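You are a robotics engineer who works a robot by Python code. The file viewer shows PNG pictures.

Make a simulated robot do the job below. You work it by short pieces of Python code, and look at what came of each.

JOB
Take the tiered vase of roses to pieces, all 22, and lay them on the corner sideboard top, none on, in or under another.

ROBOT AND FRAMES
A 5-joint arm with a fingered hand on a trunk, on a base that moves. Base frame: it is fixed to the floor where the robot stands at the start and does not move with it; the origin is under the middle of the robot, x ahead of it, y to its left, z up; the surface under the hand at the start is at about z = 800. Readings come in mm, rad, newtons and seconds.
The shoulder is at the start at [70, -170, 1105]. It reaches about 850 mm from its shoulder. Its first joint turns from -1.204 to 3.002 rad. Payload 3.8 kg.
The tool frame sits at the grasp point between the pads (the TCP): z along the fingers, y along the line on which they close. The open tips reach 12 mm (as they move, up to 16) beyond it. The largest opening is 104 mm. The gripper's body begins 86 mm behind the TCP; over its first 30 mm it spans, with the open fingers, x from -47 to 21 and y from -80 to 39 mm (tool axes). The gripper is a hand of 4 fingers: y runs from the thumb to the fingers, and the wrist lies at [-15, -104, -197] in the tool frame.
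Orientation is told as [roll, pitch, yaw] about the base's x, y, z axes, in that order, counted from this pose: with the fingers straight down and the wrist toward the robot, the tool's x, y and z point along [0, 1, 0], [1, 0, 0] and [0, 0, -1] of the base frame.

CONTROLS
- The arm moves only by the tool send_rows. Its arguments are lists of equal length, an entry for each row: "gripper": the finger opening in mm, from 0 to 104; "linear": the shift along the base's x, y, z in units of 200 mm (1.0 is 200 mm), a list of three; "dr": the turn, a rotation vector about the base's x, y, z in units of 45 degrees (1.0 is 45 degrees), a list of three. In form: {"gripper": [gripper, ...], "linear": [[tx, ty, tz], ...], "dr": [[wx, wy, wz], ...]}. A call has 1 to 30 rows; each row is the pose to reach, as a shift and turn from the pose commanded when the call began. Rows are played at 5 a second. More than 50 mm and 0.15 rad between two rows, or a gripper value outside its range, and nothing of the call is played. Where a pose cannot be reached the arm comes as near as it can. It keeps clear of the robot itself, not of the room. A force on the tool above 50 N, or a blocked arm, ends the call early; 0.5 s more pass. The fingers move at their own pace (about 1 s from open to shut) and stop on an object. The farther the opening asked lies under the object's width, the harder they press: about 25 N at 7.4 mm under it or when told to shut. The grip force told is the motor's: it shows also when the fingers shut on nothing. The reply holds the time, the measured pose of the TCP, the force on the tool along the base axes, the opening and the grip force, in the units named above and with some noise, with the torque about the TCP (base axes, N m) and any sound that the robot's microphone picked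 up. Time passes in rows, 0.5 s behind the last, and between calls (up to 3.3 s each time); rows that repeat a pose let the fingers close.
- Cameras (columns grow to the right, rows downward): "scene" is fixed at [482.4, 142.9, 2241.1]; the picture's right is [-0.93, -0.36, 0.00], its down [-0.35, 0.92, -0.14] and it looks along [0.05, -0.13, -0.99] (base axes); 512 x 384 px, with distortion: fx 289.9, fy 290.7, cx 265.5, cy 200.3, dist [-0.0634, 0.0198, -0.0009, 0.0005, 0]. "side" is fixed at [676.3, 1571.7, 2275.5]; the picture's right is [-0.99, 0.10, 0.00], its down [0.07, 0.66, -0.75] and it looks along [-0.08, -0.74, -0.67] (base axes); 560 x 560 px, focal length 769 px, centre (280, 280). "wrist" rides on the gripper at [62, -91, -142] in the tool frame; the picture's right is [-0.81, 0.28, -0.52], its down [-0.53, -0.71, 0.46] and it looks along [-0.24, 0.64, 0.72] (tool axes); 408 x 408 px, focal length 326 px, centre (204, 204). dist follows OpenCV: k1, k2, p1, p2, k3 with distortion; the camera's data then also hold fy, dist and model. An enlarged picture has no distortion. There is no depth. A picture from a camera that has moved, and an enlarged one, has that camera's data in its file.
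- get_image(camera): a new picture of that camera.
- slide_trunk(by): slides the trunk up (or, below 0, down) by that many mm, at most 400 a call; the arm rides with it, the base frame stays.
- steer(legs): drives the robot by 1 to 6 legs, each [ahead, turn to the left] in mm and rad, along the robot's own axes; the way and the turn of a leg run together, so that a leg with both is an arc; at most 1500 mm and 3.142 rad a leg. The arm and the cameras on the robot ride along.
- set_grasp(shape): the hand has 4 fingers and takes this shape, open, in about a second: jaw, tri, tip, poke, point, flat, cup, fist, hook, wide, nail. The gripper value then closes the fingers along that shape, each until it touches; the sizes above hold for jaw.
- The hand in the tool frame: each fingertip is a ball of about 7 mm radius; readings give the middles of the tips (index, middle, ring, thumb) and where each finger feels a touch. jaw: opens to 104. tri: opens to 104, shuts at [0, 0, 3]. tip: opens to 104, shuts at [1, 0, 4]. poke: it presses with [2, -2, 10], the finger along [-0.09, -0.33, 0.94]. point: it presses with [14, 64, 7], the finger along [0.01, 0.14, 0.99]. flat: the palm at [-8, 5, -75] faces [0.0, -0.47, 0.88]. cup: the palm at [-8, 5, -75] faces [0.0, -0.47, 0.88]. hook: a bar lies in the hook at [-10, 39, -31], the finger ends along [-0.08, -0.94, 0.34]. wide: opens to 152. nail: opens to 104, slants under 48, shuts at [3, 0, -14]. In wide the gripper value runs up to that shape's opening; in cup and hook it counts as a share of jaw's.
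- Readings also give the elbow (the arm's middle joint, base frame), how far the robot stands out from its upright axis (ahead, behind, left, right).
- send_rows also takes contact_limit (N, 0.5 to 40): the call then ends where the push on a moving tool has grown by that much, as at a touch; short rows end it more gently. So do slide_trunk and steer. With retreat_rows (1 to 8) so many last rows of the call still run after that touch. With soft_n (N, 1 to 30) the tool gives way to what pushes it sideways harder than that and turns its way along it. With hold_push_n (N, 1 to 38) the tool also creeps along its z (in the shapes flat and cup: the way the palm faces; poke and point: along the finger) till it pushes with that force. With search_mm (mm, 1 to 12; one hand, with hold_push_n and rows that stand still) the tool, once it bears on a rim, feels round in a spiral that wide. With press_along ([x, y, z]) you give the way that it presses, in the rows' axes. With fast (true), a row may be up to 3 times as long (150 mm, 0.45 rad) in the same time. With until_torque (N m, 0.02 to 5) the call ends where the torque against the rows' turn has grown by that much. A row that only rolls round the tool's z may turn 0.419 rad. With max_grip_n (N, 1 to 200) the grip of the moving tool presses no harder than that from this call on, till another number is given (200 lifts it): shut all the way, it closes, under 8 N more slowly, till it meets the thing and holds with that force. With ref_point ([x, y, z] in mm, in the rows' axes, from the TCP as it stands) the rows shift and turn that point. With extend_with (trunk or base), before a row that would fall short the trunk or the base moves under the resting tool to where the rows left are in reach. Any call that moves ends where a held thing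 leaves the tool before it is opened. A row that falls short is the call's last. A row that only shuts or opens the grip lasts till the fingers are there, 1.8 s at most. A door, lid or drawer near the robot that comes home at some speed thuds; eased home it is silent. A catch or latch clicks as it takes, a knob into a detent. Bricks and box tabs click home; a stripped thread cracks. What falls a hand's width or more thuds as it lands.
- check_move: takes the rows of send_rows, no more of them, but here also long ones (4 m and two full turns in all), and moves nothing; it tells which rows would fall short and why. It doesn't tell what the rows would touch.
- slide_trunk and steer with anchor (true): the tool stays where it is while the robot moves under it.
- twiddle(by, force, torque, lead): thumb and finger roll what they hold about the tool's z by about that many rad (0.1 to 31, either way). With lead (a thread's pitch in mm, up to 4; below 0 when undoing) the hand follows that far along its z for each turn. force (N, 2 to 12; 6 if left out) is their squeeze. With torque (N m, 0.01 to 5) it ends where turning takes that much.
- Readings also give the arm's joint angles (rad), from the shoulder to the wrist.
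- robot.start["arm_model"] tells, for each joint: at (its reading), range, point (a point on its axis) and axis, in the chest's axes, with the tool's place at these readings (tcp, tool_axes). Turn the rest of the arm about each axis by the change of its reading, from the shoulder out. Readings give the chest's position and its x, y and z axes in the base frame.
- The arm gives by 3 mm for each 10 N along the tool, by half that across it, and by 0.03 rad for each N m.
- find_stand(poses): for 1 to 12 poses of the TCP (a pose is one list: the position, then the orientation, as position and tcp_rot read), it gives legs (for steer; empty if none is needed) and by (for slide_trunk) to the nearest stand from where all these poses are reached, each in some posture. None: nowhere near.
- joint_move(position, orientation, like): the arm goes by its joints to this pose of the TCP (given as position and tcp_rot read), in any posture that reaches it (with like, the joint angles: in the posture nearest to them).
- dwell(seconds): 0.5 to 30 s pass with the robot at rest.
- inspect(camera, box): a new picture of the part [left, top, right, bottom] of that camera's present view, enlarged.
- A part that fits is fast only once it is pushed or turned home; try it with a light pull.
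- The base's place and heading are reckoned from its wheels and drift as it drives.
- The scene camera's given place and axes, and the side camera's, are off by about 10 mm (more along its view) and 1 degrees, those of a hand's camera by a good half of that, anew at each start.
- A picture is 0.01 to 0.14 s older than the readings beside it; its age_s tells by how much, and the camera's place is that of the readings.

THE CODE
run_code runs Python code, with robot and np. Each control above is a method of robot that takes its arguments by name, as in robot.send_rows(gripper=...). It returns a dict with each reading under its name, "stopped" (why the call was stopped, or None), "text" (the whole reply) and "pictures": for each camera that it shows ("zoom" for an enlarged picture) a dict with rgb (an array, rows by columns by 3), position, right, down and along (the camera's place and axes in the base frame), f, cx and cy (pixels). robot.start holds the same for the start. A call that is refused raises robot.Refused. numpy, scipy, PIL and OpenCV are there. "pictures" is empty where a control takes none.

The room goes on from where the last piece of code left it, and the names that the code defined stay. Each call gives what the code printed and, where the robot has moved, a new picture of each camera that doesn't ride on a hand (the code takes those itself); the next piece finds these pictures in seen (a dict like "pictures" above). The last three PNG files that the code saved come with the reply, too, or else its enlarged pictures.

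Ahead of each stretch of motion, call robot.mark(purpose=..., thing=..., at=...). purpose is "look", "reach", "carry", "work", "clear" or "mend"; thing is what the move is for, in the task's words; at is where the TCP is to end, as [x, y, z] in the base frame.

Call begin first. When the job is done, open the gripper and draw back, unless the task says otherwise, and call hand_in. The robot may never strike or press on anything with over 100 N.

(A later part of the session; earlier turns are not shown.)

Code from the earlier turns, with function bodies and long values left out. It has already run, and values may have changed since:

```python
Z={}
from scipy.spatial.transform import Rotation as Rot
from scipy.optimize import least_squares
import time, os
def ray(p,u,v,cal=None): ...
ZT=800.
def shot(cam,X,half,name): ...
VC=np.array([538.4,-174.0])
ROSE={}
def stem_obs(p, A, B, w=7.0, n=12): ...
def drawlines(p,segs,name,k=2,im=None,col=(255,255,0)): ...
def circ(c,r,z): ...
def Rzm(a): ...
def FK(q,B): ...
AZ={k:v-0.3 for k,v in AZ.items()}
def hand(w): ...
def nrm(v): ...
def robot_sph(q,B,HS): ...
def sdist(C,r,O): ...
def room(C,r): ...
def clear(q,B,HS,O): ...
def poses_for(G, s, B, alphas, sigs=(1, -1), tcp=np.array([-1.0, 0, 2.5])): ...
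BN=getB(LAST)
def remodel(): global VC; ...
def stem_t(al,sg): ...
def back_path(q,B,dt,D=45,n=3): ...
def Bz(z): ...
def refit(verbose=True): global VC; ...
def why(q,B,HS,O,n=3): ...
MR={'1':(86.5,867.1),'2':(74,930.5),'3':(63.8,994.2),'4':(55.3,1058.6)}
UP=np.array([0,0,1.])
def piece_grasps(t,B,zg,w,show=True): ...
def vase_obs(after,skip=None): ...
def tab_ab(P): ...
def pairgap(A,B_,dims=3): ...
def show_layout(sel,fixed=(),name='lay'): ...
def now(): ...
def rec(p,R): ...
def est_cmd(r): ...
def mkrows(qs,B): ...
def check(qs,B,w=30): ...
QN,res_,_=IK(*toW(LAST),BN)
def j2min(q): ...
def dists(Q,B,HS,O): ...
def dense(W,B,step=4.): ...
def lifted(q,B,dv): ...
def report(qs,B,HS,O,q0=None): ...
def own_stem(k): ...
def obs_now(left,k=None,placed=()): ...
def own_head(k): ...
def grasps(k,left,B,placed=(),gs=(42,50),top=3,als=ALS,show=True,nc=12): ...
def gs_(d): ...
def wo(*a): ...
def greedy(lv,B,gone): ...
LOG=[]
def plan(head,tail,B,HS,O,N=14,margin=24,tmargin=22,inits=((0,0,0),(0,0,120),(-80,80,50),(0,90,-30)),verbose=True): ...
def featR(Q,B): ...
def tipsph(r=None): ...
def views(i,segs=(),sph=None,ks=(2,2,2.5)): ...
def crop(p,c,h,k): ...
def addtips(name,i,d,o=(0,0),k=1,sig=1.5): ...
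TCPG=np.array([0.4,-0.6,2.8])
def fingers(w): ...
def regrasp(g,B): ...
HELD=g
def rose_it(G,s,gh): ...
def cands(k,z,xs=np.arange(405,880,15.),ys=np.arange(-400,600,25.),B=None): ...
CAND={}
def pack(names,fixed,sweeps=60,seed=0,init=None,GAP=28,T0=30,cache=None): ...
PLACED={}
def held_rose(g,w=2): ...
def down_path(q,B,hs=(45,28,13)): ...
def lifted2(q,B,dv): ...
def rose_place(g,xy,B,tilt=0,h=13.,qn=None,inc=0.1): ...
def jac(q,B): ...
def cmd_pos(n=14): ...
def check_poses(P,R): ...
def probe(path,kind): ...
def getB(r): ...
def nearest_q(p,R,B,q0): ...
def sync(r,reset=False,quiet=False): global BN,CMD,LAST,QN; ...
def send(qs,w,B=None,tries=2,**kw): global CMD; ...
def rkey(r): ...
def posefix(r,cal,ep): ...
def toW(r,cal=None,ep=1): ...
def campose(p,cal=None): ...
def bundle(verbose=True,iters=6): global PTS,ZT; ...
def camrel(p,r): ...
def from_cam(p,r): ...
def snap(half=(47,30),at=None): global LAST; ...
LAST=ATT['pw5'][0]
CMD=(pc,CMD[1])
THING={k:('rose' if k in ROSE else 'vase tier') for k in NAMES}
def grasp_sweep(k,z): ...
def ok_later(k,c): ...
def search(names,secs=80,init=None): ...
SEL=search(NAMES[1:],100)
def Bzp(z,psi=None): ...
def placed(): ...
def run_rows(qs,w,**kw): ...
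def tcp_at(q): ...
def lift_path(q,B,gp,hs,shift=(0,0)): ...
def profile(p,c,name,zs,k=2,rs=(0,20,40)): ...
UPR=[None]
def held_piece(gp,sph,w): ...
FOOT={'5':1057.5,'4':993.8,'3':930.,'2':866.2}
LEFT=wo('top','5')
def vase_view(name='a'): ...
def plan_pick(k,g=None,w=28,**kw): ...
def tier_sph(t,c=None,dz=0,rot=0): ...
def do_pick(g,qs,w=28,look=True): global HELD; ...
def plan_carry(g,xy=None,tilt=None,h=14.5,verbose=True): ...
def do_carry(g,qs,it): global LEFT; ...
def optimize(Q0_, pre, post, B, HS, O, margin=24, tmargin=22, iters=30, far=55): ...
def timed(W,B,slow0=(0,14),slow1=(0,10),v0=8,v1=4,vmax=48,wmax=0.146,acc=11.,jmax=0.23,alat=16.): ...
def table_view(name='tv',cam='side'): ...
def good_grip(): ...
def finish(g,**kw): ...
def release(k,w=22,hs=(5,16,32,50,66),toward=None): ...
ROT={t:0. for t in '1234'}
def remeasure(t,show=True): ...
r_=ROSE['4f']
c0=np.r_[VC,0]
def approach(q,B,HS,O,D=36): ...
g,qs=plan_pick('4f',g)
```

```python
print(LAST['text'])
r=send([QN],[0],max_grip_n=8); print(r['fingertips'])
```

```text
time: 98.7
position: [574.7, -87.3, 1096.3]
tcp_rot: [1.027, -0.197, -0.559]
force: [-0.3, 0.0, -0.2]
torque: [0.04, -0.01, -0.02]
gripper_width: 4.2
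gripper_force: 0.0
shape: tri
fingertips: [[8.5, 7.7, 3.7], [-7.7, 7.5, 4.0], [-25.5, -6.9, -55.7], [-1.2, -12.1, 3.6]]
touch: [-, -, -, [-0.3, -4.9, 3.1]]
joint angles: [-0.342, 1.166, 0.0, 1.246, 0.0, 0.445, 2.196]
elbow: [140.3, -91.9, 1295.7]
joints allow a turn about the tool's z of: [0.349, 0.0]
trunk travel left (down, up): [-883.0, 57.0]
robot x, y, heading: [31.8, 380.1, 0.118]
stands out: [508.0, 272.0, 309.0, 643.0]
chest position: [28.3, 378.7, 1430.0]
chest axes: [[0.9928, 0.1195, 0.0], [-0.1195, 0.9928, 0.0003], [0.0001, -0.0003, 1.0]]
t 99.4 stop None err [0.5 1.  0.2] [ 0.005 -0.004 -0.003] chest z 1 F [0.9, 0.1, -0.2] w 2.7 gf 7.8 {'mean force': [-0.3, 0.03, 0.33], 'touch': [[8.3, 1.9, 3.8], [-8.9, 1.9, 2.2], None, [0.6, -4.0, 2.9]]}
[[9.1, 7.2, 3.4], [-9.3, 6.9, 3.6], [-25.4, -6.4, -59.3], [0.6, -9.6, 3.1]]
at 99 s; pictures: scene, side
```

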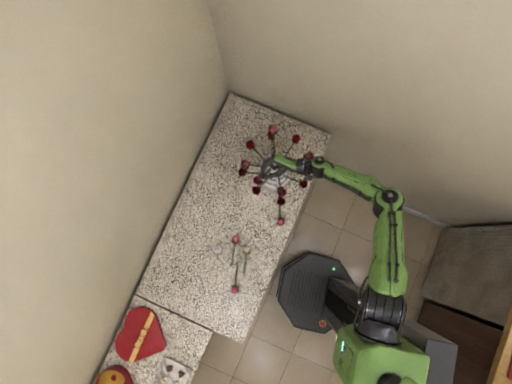

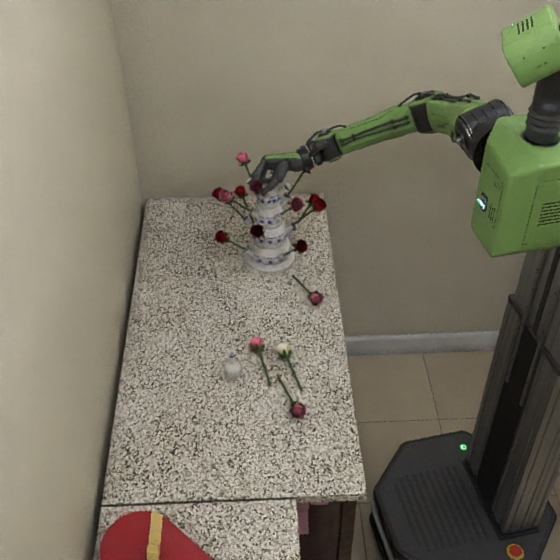

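```python
def do_pick(g,qs,w=28,look=True):
    global HELD
    k=g['k']; w0=max(LAST['gripper_width'],1); ws=np.full(len(qs),float(w))
    if w0>w+6: ws[:3]=round(w0); ws[3:6]=np.linspace(w0,w,4)[1:]
    ws[-1]=20; n=min(2,30-len(qs))
    robot.mark(purpose='reach',thing=THING[k],at=tcp_at(qs[-1]))
    r=run_rows(np.r_[qs,[qs[-1]]*n],np.r_[ws,[0]*n],max_grip_n=8); HELD=g
    if look:
        i=snap(); r_=ROSE[k]; views(i,[[r_['p'],r_['p']+r_['s']*105]],ks=(1.5,1.5,2)); os.remove('o_pt.png')
    return r
def finish(g,toward=None,**kw):
    assert good_grip(),'grip'
    qs,it=plan_carry(g,**kw)
    O=obs_now([j for j in LEFT if j!=g['k']],None,placed()); P=FK(qs,BN)[0]; n0=np.argmax(np.linalg.norm(P-FK(g['q'],BN)[0],axis=1)>52)
    d,t_,w_=dists(dense(qs[n0:],BN,6.)[0],BN,held_rose(g),O); assert min(d.min(),w_.min())>11 and len(qs)<=30,(d.min(),w_.min(),len(qs))
    r=do_carry(g,qs,it)
    assert not r['stopped'] and good_grip() and abs(r['force'][2])<6
    return release(g['k'],toward=toward)
finish(g,toward=VC); table_view()
shot('side',[*VC,1010],47,'vs'); shot('scene',[*VC,1030],26,'vt'); profile(Z['vs'],VC,'a',range(900,1090,10),rs=(0,10,20,30,40))
drawlines(Z['vt'],[circ(VC,30,1027),circ(VC,20,1057.5)]+[[np.r_[VC,1058],np.r_[VC+55.3*np.array([np.cos(a),np.sin(a)]),1058]] for a in np.radians([AZ[c] for c in 'bdfh'])+ROT['4']],'b')
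```

```text
plan cost 10286 clear 9.3
rows 22 clear by row [-12, -11, -3, 16, 37, 30, 28, 38, 60, 89, 124, 127, 106, 95, 83, 73, 57, 42, 29, 24, 22, 21] table 0.0
pull err 0.8 dz 0.2 low 1.1 at [600. 425.] az 89 gap 21 open hand 2.0 26.7 J2max 1.29
t 104.1 stop None err [-0.4  1.1  0.8] [-0.001  0.     0.002] chest z 1 F [0.0, -0.5, -0.3] w 2.5 gf 8.2 {'touch': [[7.9, 2.0, 4.1], [-7.7, 2.8, 1.6], None, [-0.4, -3.6, 2.3]]}
release [-0.  -0.6] [28. 30. 36. 47. 61.] [ 8. 11. 21. 39. 56.]
t 106.8 stop None err [-2.  -0.6 -1.9] [-0.004 -0.     0.003] chest z 1 F [-0.3, -0.1, -0.5] w 20.7 gf 0.1 {}
at 107 s; pictures: scene, side, tv.png, a.png, b.png
```

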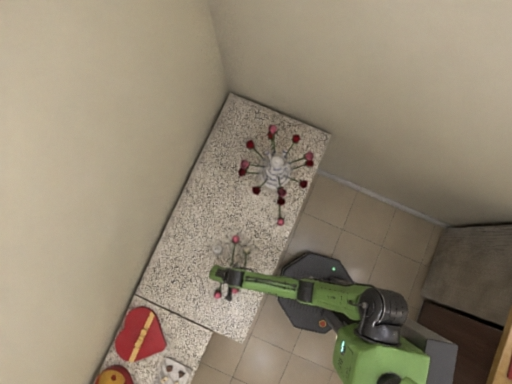

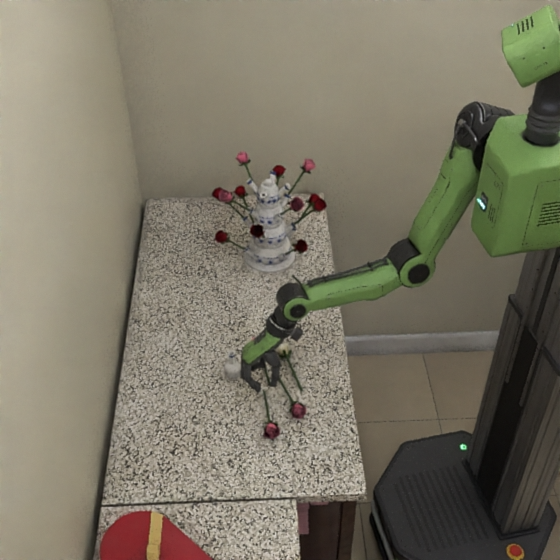

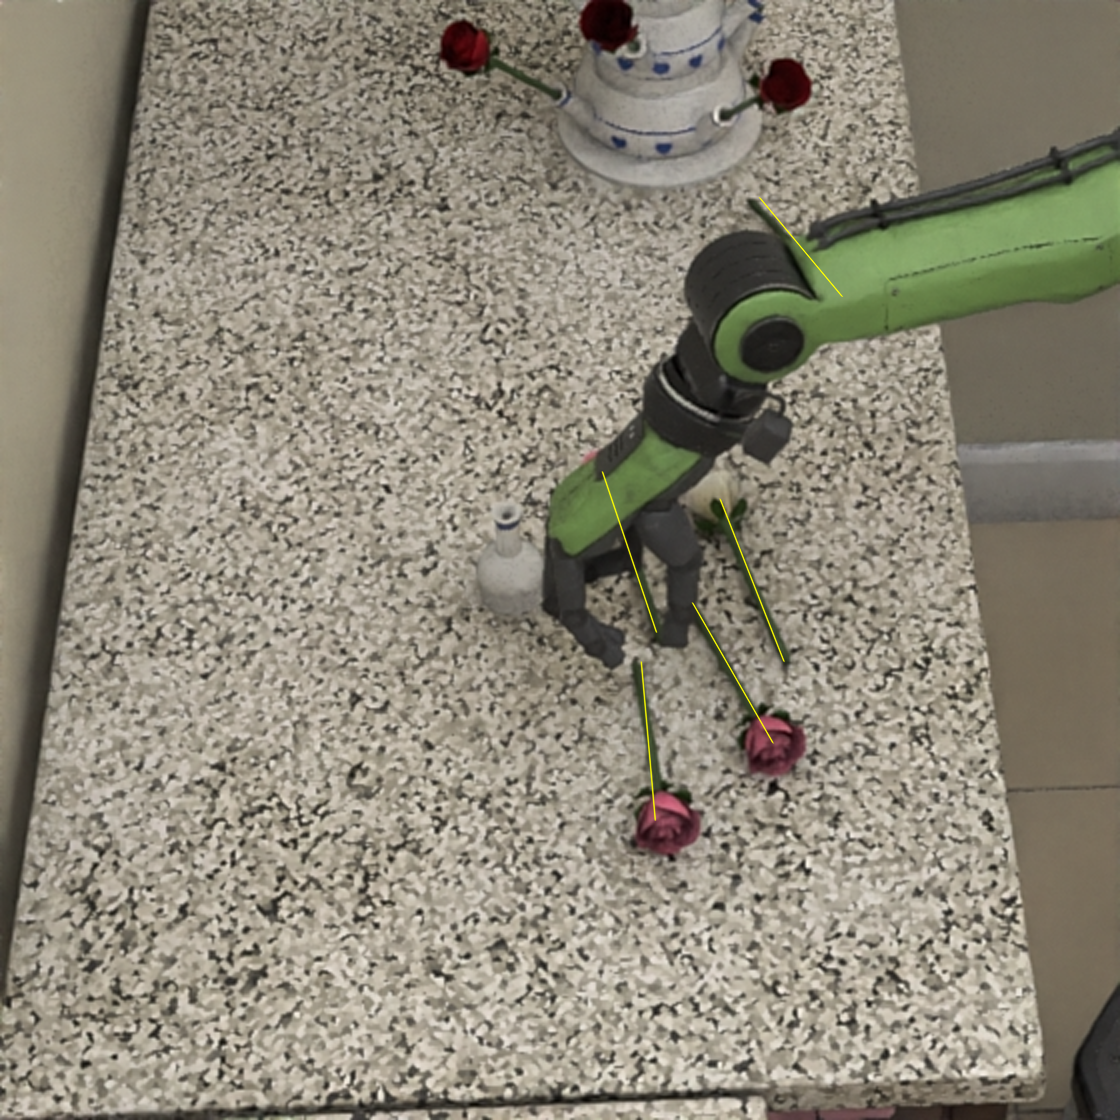

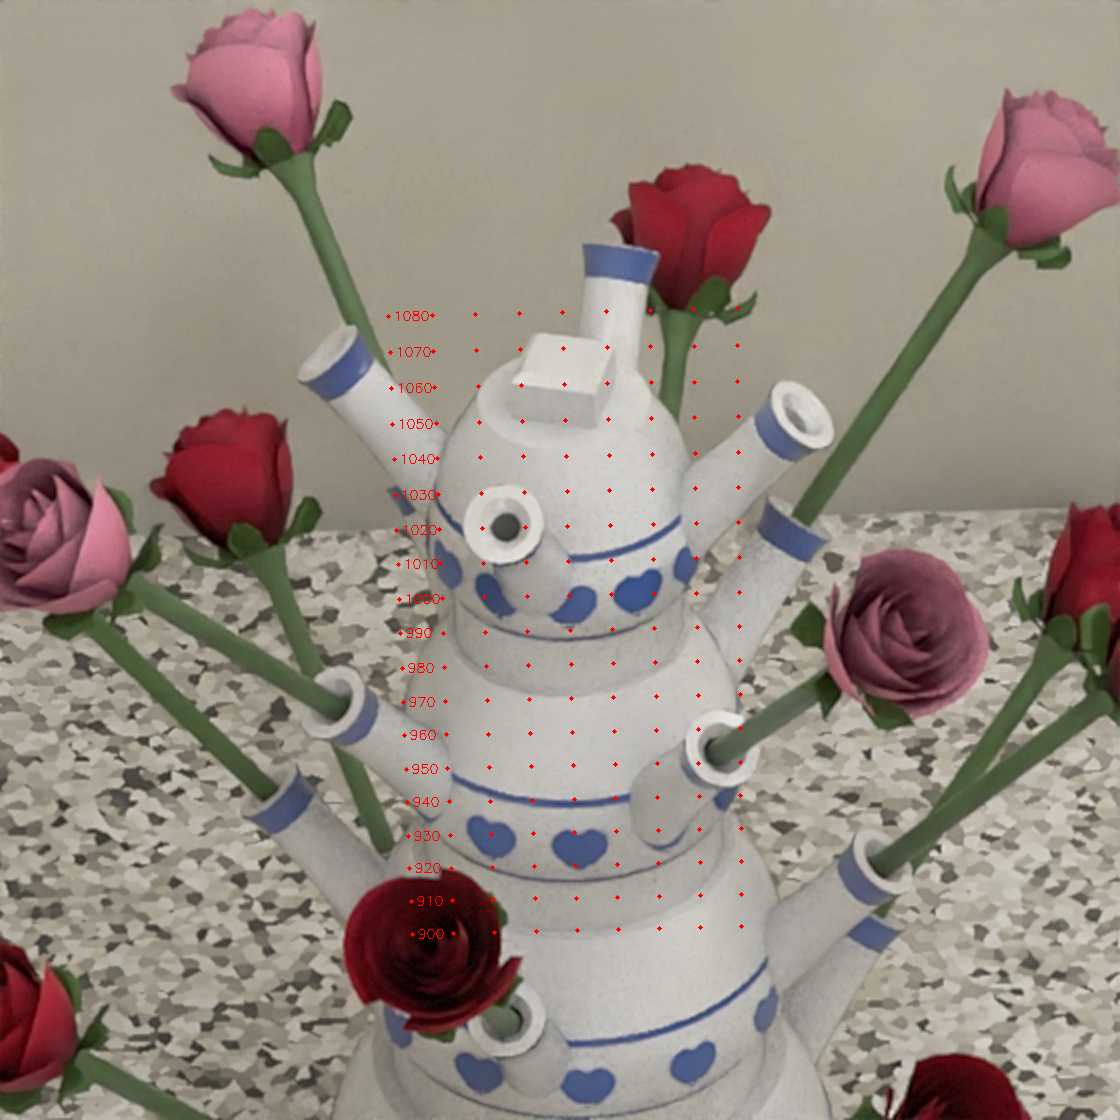

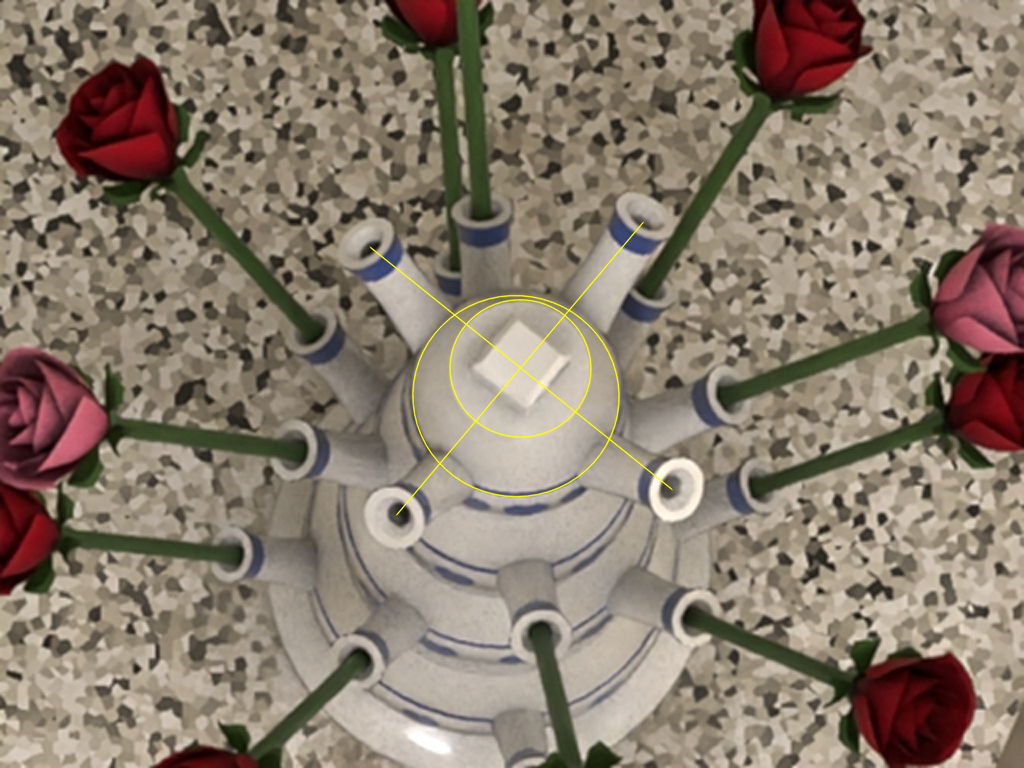

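```python
PROF={'4':(26.5,30.5,20.,10.),'3':(34.,39.3,26.5,14.),'2':(42.5,48.6,34.,18.)}
def tier_sdf(X,t,c=None,rot=0.):
    c=VC if c is None else c; rf,rb,rt,pg=PROF[t]; z=X[...,2]-FOOT[t]; d=X[...,:2]-c; r=np.linalg.norm(d,axis=-1)
    zs=np.array([0,9,14.5,26,37,46,56,63.7]); rs=np.array([rf,rf,rb-1.8,rb,rb-1,rb-0.26*(rb-rt),rb-0.58*(rb-rt),rt])
    zz=np.linspace(0,63.7,64); P=np.r_[np.c_[np.interp(zz,zs,rs),zz],np.c_[np.linspace(0,rt,20),np.full(20,63.7)]]
    db=np.sqrt((r[...,None]-P[:,0])**2+(z[...,None]-P[:,1])**2).min(-1)*np.where((r<np.interp(z,zs,rs))&(z<63.7)&(z>0),-1,1)
    a=np.radians(AZ['h' if t in '42' else 'g'])+rot; u=d@np.array([np.cos(a),np.sin(a)]); v=d@np.array([-np.sin(a),np.cos(a)])
    qv=np.stack([np.abs(u)-pg,np.abs(v)-pg,np.abs(z-68.7)-5],-1); dp=np.linalg.norm(np.maximum(qv,0),axis=-1)+np.minimum(qv.max(-1),0)
    ds=1e9
    for j in range(4):
        er=np.array([np.cos(a+j*np.pi/2),np.sin(a+j*np.pi/2),0]); m=np.r_[c,MR[t][1]]+er*MR[t][0]; s=er*0.66+[0,0,0.75]
        tt=np.clip((X-m)@s,-45,-3); ds=np.minimum(ds,np.linalg.norm(X-m-tt[...,None]*s,axis=-1)-8.7)
    return db,dp,ds
def tier_options(t,B,zgs,als):
    O=obs_now(LEFT,t,placed()); rb=PROF[t][1]; out=[]
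    for zg in zgs:
        q,al,_=poses_for(np.r_[VC,FOOT[t]+zg],UP,B,np.radians(als),sigs=(1,))
        for qi,a in zip(q,al):
            p,R=FK(qi,B)[:2]; res=[]
            for w in(2*rb-5,min(102,2*rb+12)):
                HS=hand(w); X=HS[:,:3]@R.T+p; db,dp,ds=tier_sdf(X,t,rot=ROT[t]); m=HS[:,2]<-12
                res+=[(db-HS[:,3])[m].min(),(dp-HS[:,3]).min(),(ds-HS[:,3]).min()]
            c=clear(qi[None],B,hand(min(102,2*rb+12)),O)[0]
            if min(res)>-3 and c>5: print(t,int(B[2]),'zg',zg,'al',np.degrees(a).round(),'yaw',np.degrees(np.arctan2(R[1,1],R[0,1])).round(),'body/peg/spout',np.round(res).astype(int),'others',c.round(),qi.round(2))
for z in(1429,1390): tier_options('4',Bz(z),(32,38,44),np.arange(40,141,3.))
```

```text
4 1429 zg 38 al 106.0 yaw -71.0 body/peg/spout [1 0 0 7 0 3] others 24.0 [ 0.41  0.76  1.19 -1.59  0.95]
4 1429 zg 38 al 109.0 yaw -63.0 body/peg/spout [ 1  1 -1  7  1  0] others 24.0 [ 0.39  0.76  1.22 -1.55  0.84]
4 1429 zg 44 al 106.0 yaw -71.0 body/peg/spout [3 6 0 9 6 5] others 29.0 [ 0.42  0.76  1.19 -1.61  0.95]
4 1429 zg 44 al 109.0 yaw -64.0 body/peg/spout [3 6 2 9 6 3] others 29.0 [ 0.39  0.77  1.23 -1.57  0.84]
4 1390 zg 38 al 106.0 yaw -75.0 body/peg/spout [ 1  0 -2  7  0  1] others 24.0 [ 0.47  0.79  1.23 -1.71  0.96]
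4 1390 zg 38 al 109.0 yaw -68.0 body/peg/spout [1 1 2 7 1 3] others 23.0 [ 0.44  0.79  1.26 -1.68  0.85]
4 1390 zg 44 al 106.0 yaw -75.0 body/peg/spout [ 3  6 -2  9  6  2] others 29.0 [ 0.48  0.79  1.23 -1.73  0.96]
4 1390 zg 44 al 109.0 yaw -68.0 body/peg/spout [3 6 2 9 6 6] others 29.0 [ 0.45  0.79  1.27 -1.7   0.85]
4 1390 zg 44 al 112.0 yaw -61.0 body/peg/spout [ 3  7 -1  9  7 -1] others 29.0 [ 0.42  0.8   1.3  -1.66  0.74]
at 107 s; pictures: none, as the robot has not moved
```

```python
def tier_grasp(t,B,zg,al,qn=None):
    q,a,_=poses_for(np.r_[VC,FOOT[t]+zg],UP,B,np.radians([al]),sigs=(1,)); i=np.argmin(np.abs(q-(np.array([.4,.8,1.2,-1.6,1.]) if qn is None else qn)).sum(1))
    return dict(k=t,q=q[i],al=a[i],zg=FOOT[t]+zg,B=B.copy())
def tier_clear(Q,B,t,w):
    HS=hand(w); p,R=FK(Q,B)[:2]; X=p[:,None]+np.einsum('nij,kj->nki',R,HS[:,:3]); return np.stack([(d-HS[:,3]).min(1) for d in tier_sdf(X,t,rot=ROT[t])],1).round().astype(int).tolist()
t='4'; B2=Bz(BN[2]-40); gp=tier_grasp(t,B2,41,109.); WO=74
Pv,err=lift_path(gp['q'],B2,gp,(8,16,24,32,42,60)); print(err,tier_clear(np.r_[[gp['q']],Pv],B2,t,WO))
O=obs_now(LEFT,None,placed()); HS=hand(WO)
W=plan([QN],Pv[[5,4]],BN,HS,O,N=16); qs=timed(W,BN,v0=16,v1=10); report(qs,BN,HS,O,QN)
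robot.mark(purpose='reach',thing='fourth vase tier',at=rec(*FK(gp['q'],B2)[:2])[0].round().tolist())
r=run_rows(qs,np.r_[22,22,np.linspace(22,WO,8),np.full(len(qs)-10,WO)].round())
def slide(by):
    global CMD
    r=robot.slide_trunk(by=by); LOG.append(r); pc,_,_=cmd_pos(8); print('cmd shift',(pc-CMD[0]).round(1),r['trunk travel left (down, up)']); CMD=(pc,CMD[1]); sync(r); return r
r=slide(-40); print(BN,QN,Pv[4])
i=snap(at=np.r_[VC,1050]); p,R=toW(LAST); T=tipsph(); T2=T.copy(); T2[:,2]-=42
views(i,[circ(VC,29,1035),circ(VC,20,1057.5)],np.r_[T,T2[[0,1,3]]])
```

```text
0.013908386833074838 [[8, 3, 5], [10, 11, 8], [12, 19, 8], [15, 21, 10], [18, 22, 13], [23, 24, 18], [35, 32, 32]]
plan cost 9276 clear 42.9
rows 17 clear by row [56, 53, 43, 46, 70, 109, 118, 86, 57, 50, 55, 49, 55, 64, 65, 58, 46] table 66.0
t 111.3 stop None err [1.7 0.8 1.4] [ 0.001 -0.005  0.005] chest z 1 F [-0.2, -0.5, -0.8] w 76.1 gf 0.0 {}
cmd shift [  0.8  -0.6 -38.7] [-843.0, 97.0]
t 112.4 stop None err [ 0.8 -0.3  1.5] [ 0.001 -0.003  0.004] chest z 1 F [-0.8, 0.0, 0.4] w 76.1 gf 0.1 {}
[  18.925  373.318 1389.156    0.124] [ 0.514  0.822  1.304 -1.802  0.823] [ 0.51   0.821  1.307 -1.803  0.826]
settled err [0.7 0.9 0.7] [ 0.001 -0.002  0.004]
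at 112 s; pictures: scene, side, o_ps.png, o_pt.png, o_pw.png
```

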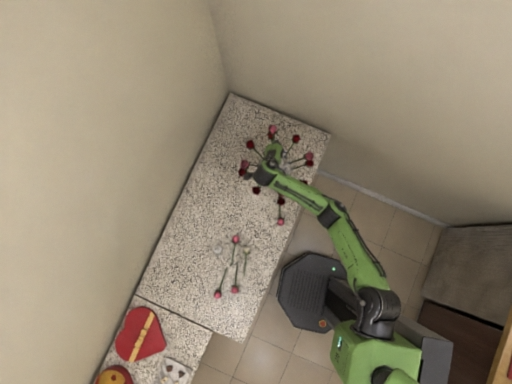

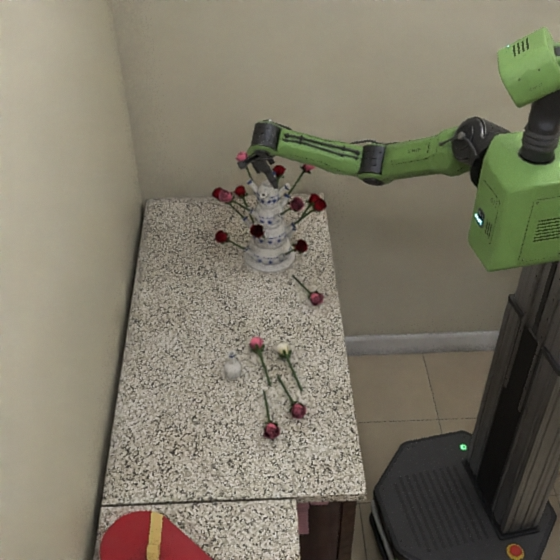

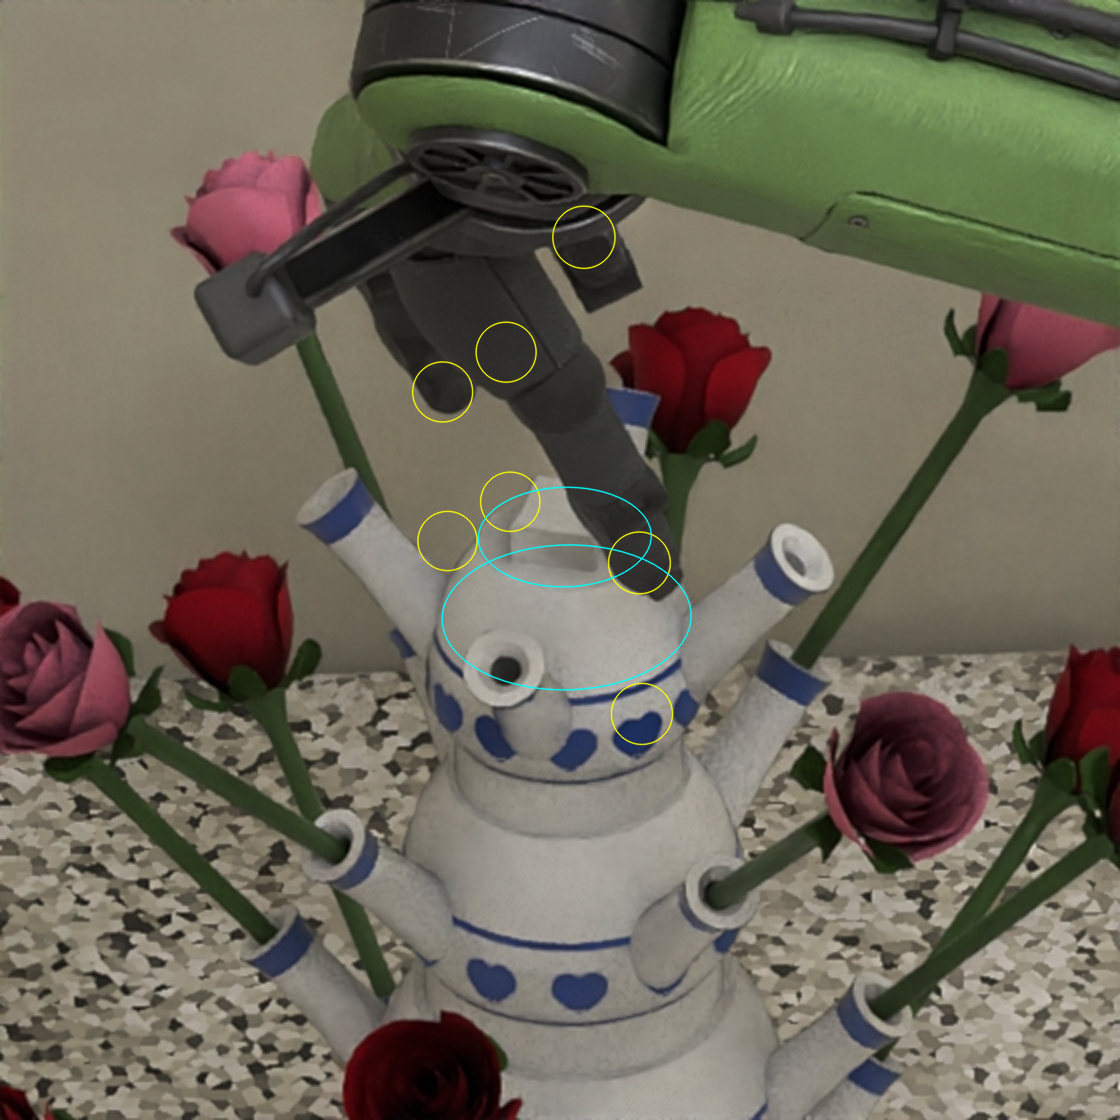

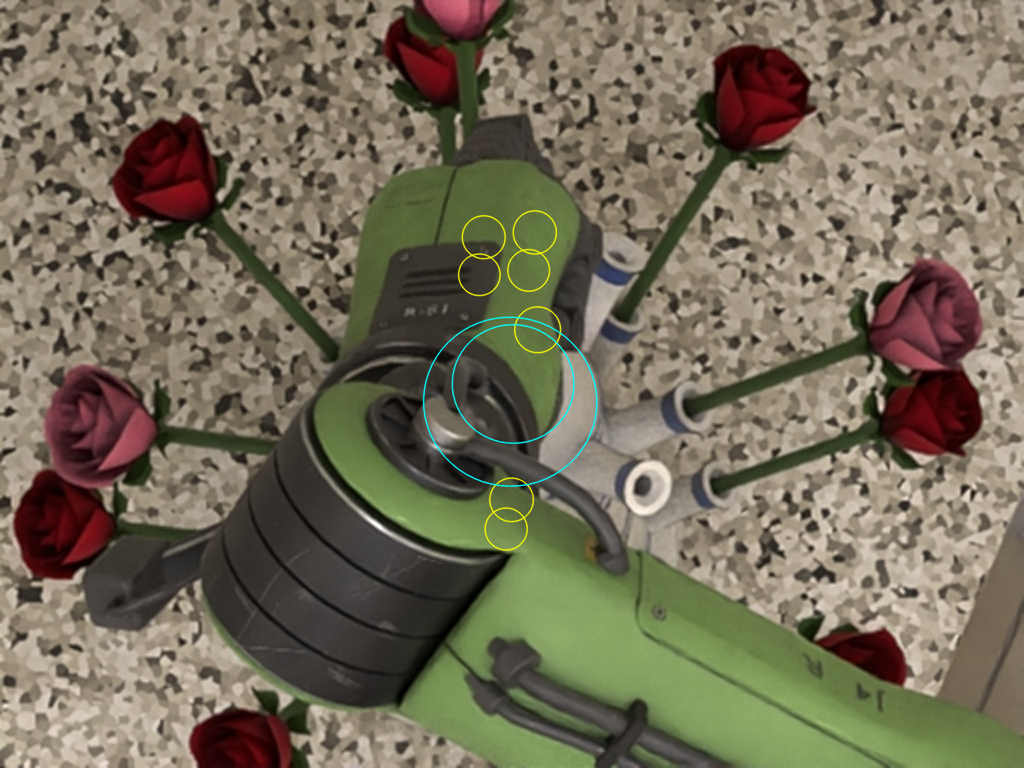

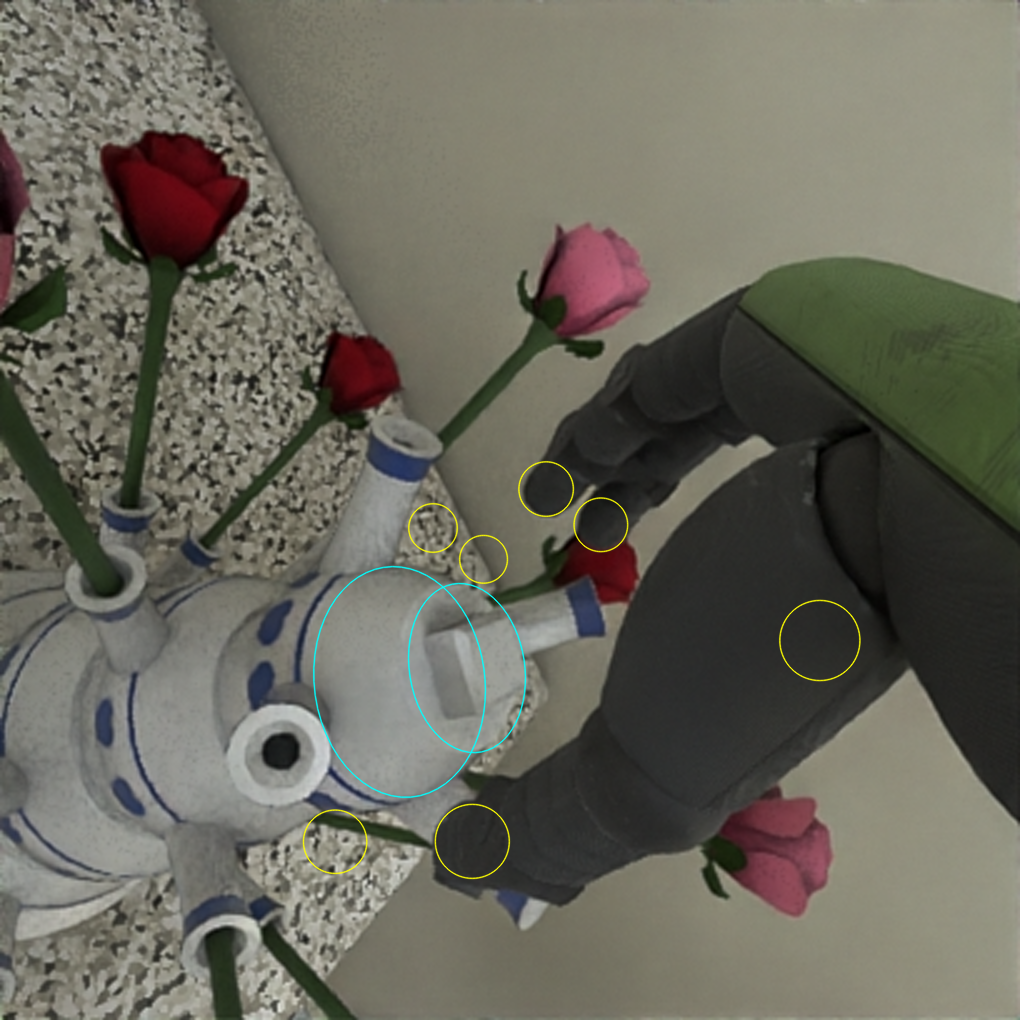

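```python
gp=tier_grasp(t,BN,41,109.); Pv,_=lift_path(gp['q'],BN,gp,(8,16,24,32))
qs=timed(np.r_[[QN],Pv[::-1],[gp['q']]],BN,vmax=14,v0=8,v1=4)
robot.mark(purpose='reach',thing='fourth vase tier',at=tcp_at(gp['q']))
r=run_rows(np.r_[qs,[qs[-1]]*2],[WO]*len(qs)+[0,0],max_grip_n=12); print(r['fingertips'])
i=snap(at=np.r_[VC,1030]); views(i,[circ(VC,29,1035),circ(VC,20,1057.5)],ks=(1.5,1.5,2)); os.remove('o_pt.png')
```

```text
t 115.9 stop None err [ 1.8  0.7 -1.2] [ 0.005 -0.001  0.   ] chest z 2 F [-0.7, -0.8, 0.7] w 51.5 gf 12.2 {'mean force': [0.0, -0.62, 0.07], 'touch': [[7.8, 27.8, 5.5], [-7.4, 26.3, 4.3], None, [0.1, -30.3, 4.6]]}
[[8.7, 33.8, 4.2], [-9.4, 30.3, 4.2], [-24.7, -5.0, -64.9], [-0.1, -34.9, 3.0]]
settled err [ 1.6  0.5 -0.8] [ 0.004 -0.     0.   ]
at 116 s; pictures: scene, side, o_ps.png, o_pw.png
```

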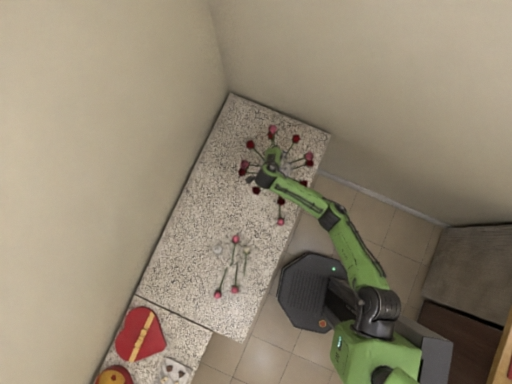

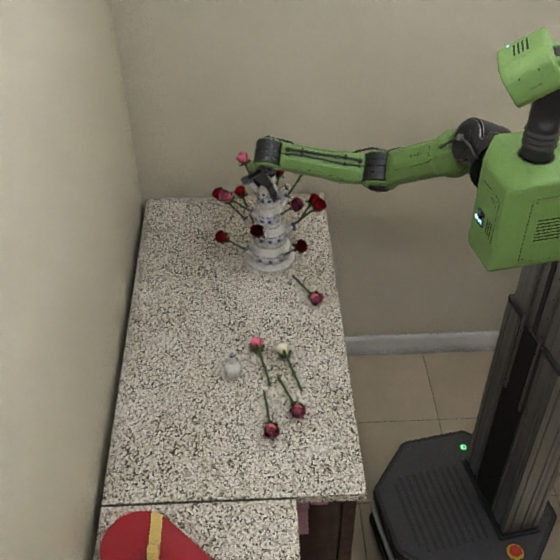

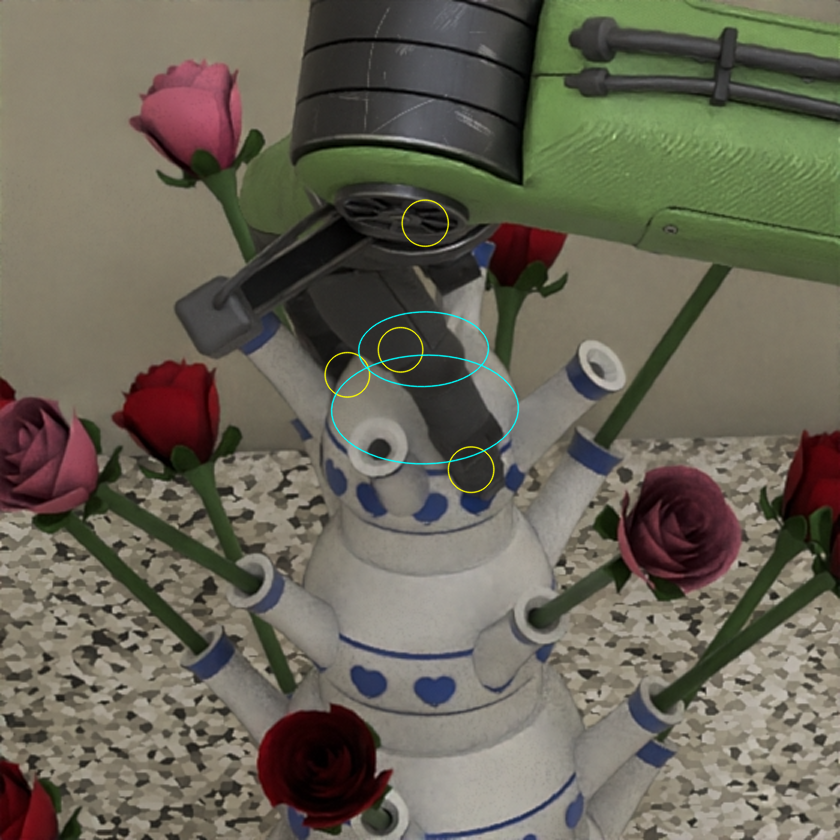

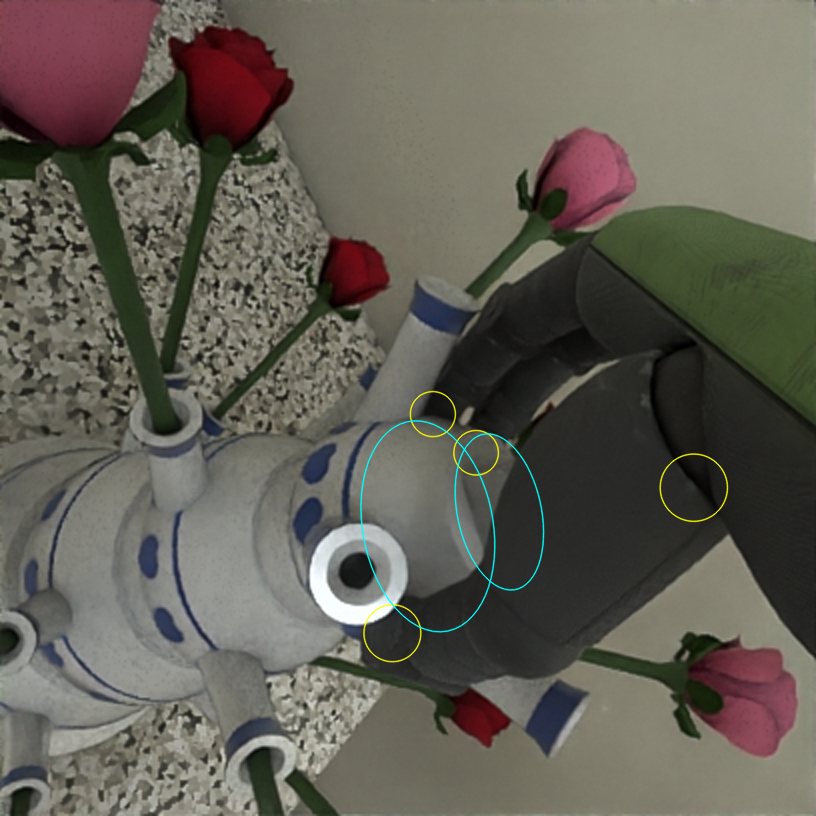

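```python
def foot_ring(t,c=None,dz=0):
    c=VC if c is None else c; rf=PROF[t][0]-7
    return np.array([[c[0]+rf*np.cos(a),c[1]+rf*np.sin(a),FOOT[t]+7.5+dz,7.5] for a in np.linspace(0,2*np.pi,13)[:-1]])
def plan_piece(gp,xy,w,qn,dh=0.0):
    t=gp['k']; left=[j for j in LEFT if j!=t]; O=obs_now(left,None,placed())
    HS=held_piece(gp,np.r_[tier_sph(t,rot=ROT[t]),foot_ring(t)],w)
    G=np.r_[xy,ZT+gp['zg']-FOOT[t]+dh]; qq,_,_=poses_for(G,UP,BN,[gp['al']],sigs=(1,)); qp=qq[np.argmin(np.abs(qq-qn).sum(1))]
    D=np.r_[lift_path(qp,BN,gp,(14,30,50))[0][::-1],[qp]]; L=lift_path(gp['q'],BN,gp,(10,22,36))[0]
    UPR[0]=stem_t(gp['al'],1); W=plan(np.r_[[gp['q']],L],D,BN,HS,O,N=16); UPR[0]=None
    qs=timed(W,BN,v0=4,slow0=(16,11),slow1=(12,8),v1=2.5); report(qs,BN,HS,O,gp['q'])
    Ra,Rb=FK(gp['q'],gp['B'])[1],FK(qp,BN)[1]; yaw=Rot.from_matrix(Rb@Ra.T).as_rotvec()[2]
    it=np.r_[tier_sph(t,xy,ZT-FOOT[t],ROT[t]+yaw),foot_ring(t,xy,ZT-FOOT[t])]
    print('tilt',np.degrees(np.arccos(np.clip((FK(qs,BN)[1]@stem_t(gp['al'],1))[:,2],-1,1))).max().round(1),'yaw',np.degrees(yaw).round(),'gap',round(min(pairgap(it,f_,2) for f_ in placed())),'qp',qp.round(2),'wrist min',qs[:,3].min().round(2)); print(FK(qs,BN)[0].round().tolist())
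    return qs,it,yaw
c=CAND['4'][SEL['4']]; qs,it,yaw=plan_piece(gp,c['G'][:2],52,c['q'])
```

```text
plan cost 7435 clear 16.2
rows 21 clear by row [-18, -8, 5, 22, 37, 42, 41, 41, 47, 48, 51, 66, 70, 88, 99, 82, 68, 58, 54, 51, 49] table 0.0
tilt 0.7 yaw 83.0 gap 36 qp [ 0.66  0.18  0.61 -0.57 -0.31] wrist min -1.88
[[539.0, -172.0, 1046.0], [539.0, -172.0, 1058.0], [539.0, -171.0, 1076.0], [545.0, -157.0, 1094.0], [555.0, -132.0, 1109.0], [567.0, -102.0, 1120.0], [581.0, -71.0, 1126.0], [597.0, -42.0, 1127.0], [615.0, -14.0, 1121.0], [634.0, 14.0, 1106.0], [655.0, 42.0, 1079.0], [674.0, 69.0, 1045.0], [690.0, 94.0, 1008.0], [704.0, 118.0, 970.0], [715.0, 138.0, 931.0], [720.0, 150.0, 900.0], [721.0, 151.0, 873.0], [721.0, 151.0, 858.0], [721.0, 151.0, 852.0], [721.0, 151.0, 847.0], [721.0, 151.0, 843.0]]
at 116 s; pictures: none, as the robot has not moved
```

```python
THING.update({'4':'fourth vase tier','3':'third vase tier','2':'second vase tier'})
r=do_carry(gp,qs,it); ROT['4']+=yaw; xy=c['G'][:2]
i=snap(half=(55,32)); views(i,[circ(xy,26.5,ZT),circ(xy,20,ZT+63.7)],ks=(1.5,1.5,2)); os.remove('o_pt.png'); vase_view()
```

```text
t 120.5 stop None err [0.8 1.2 0.6] [0.    0.    0.001] chest z 2 F [1.1, -1.4, 1.6] w 50.6 gf 11.9 {'touch': [[7.4, 28.3, 5.2], [-8.1, 25.6, 4.1], None, [-0.6, -29.2, 3.8]]}
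settled err [-0.3  1.9  2. ] [0.    0.002 0.002]
at 121 s; pictures: scene, side, o_ps.png, o_pw.png, a.png
```

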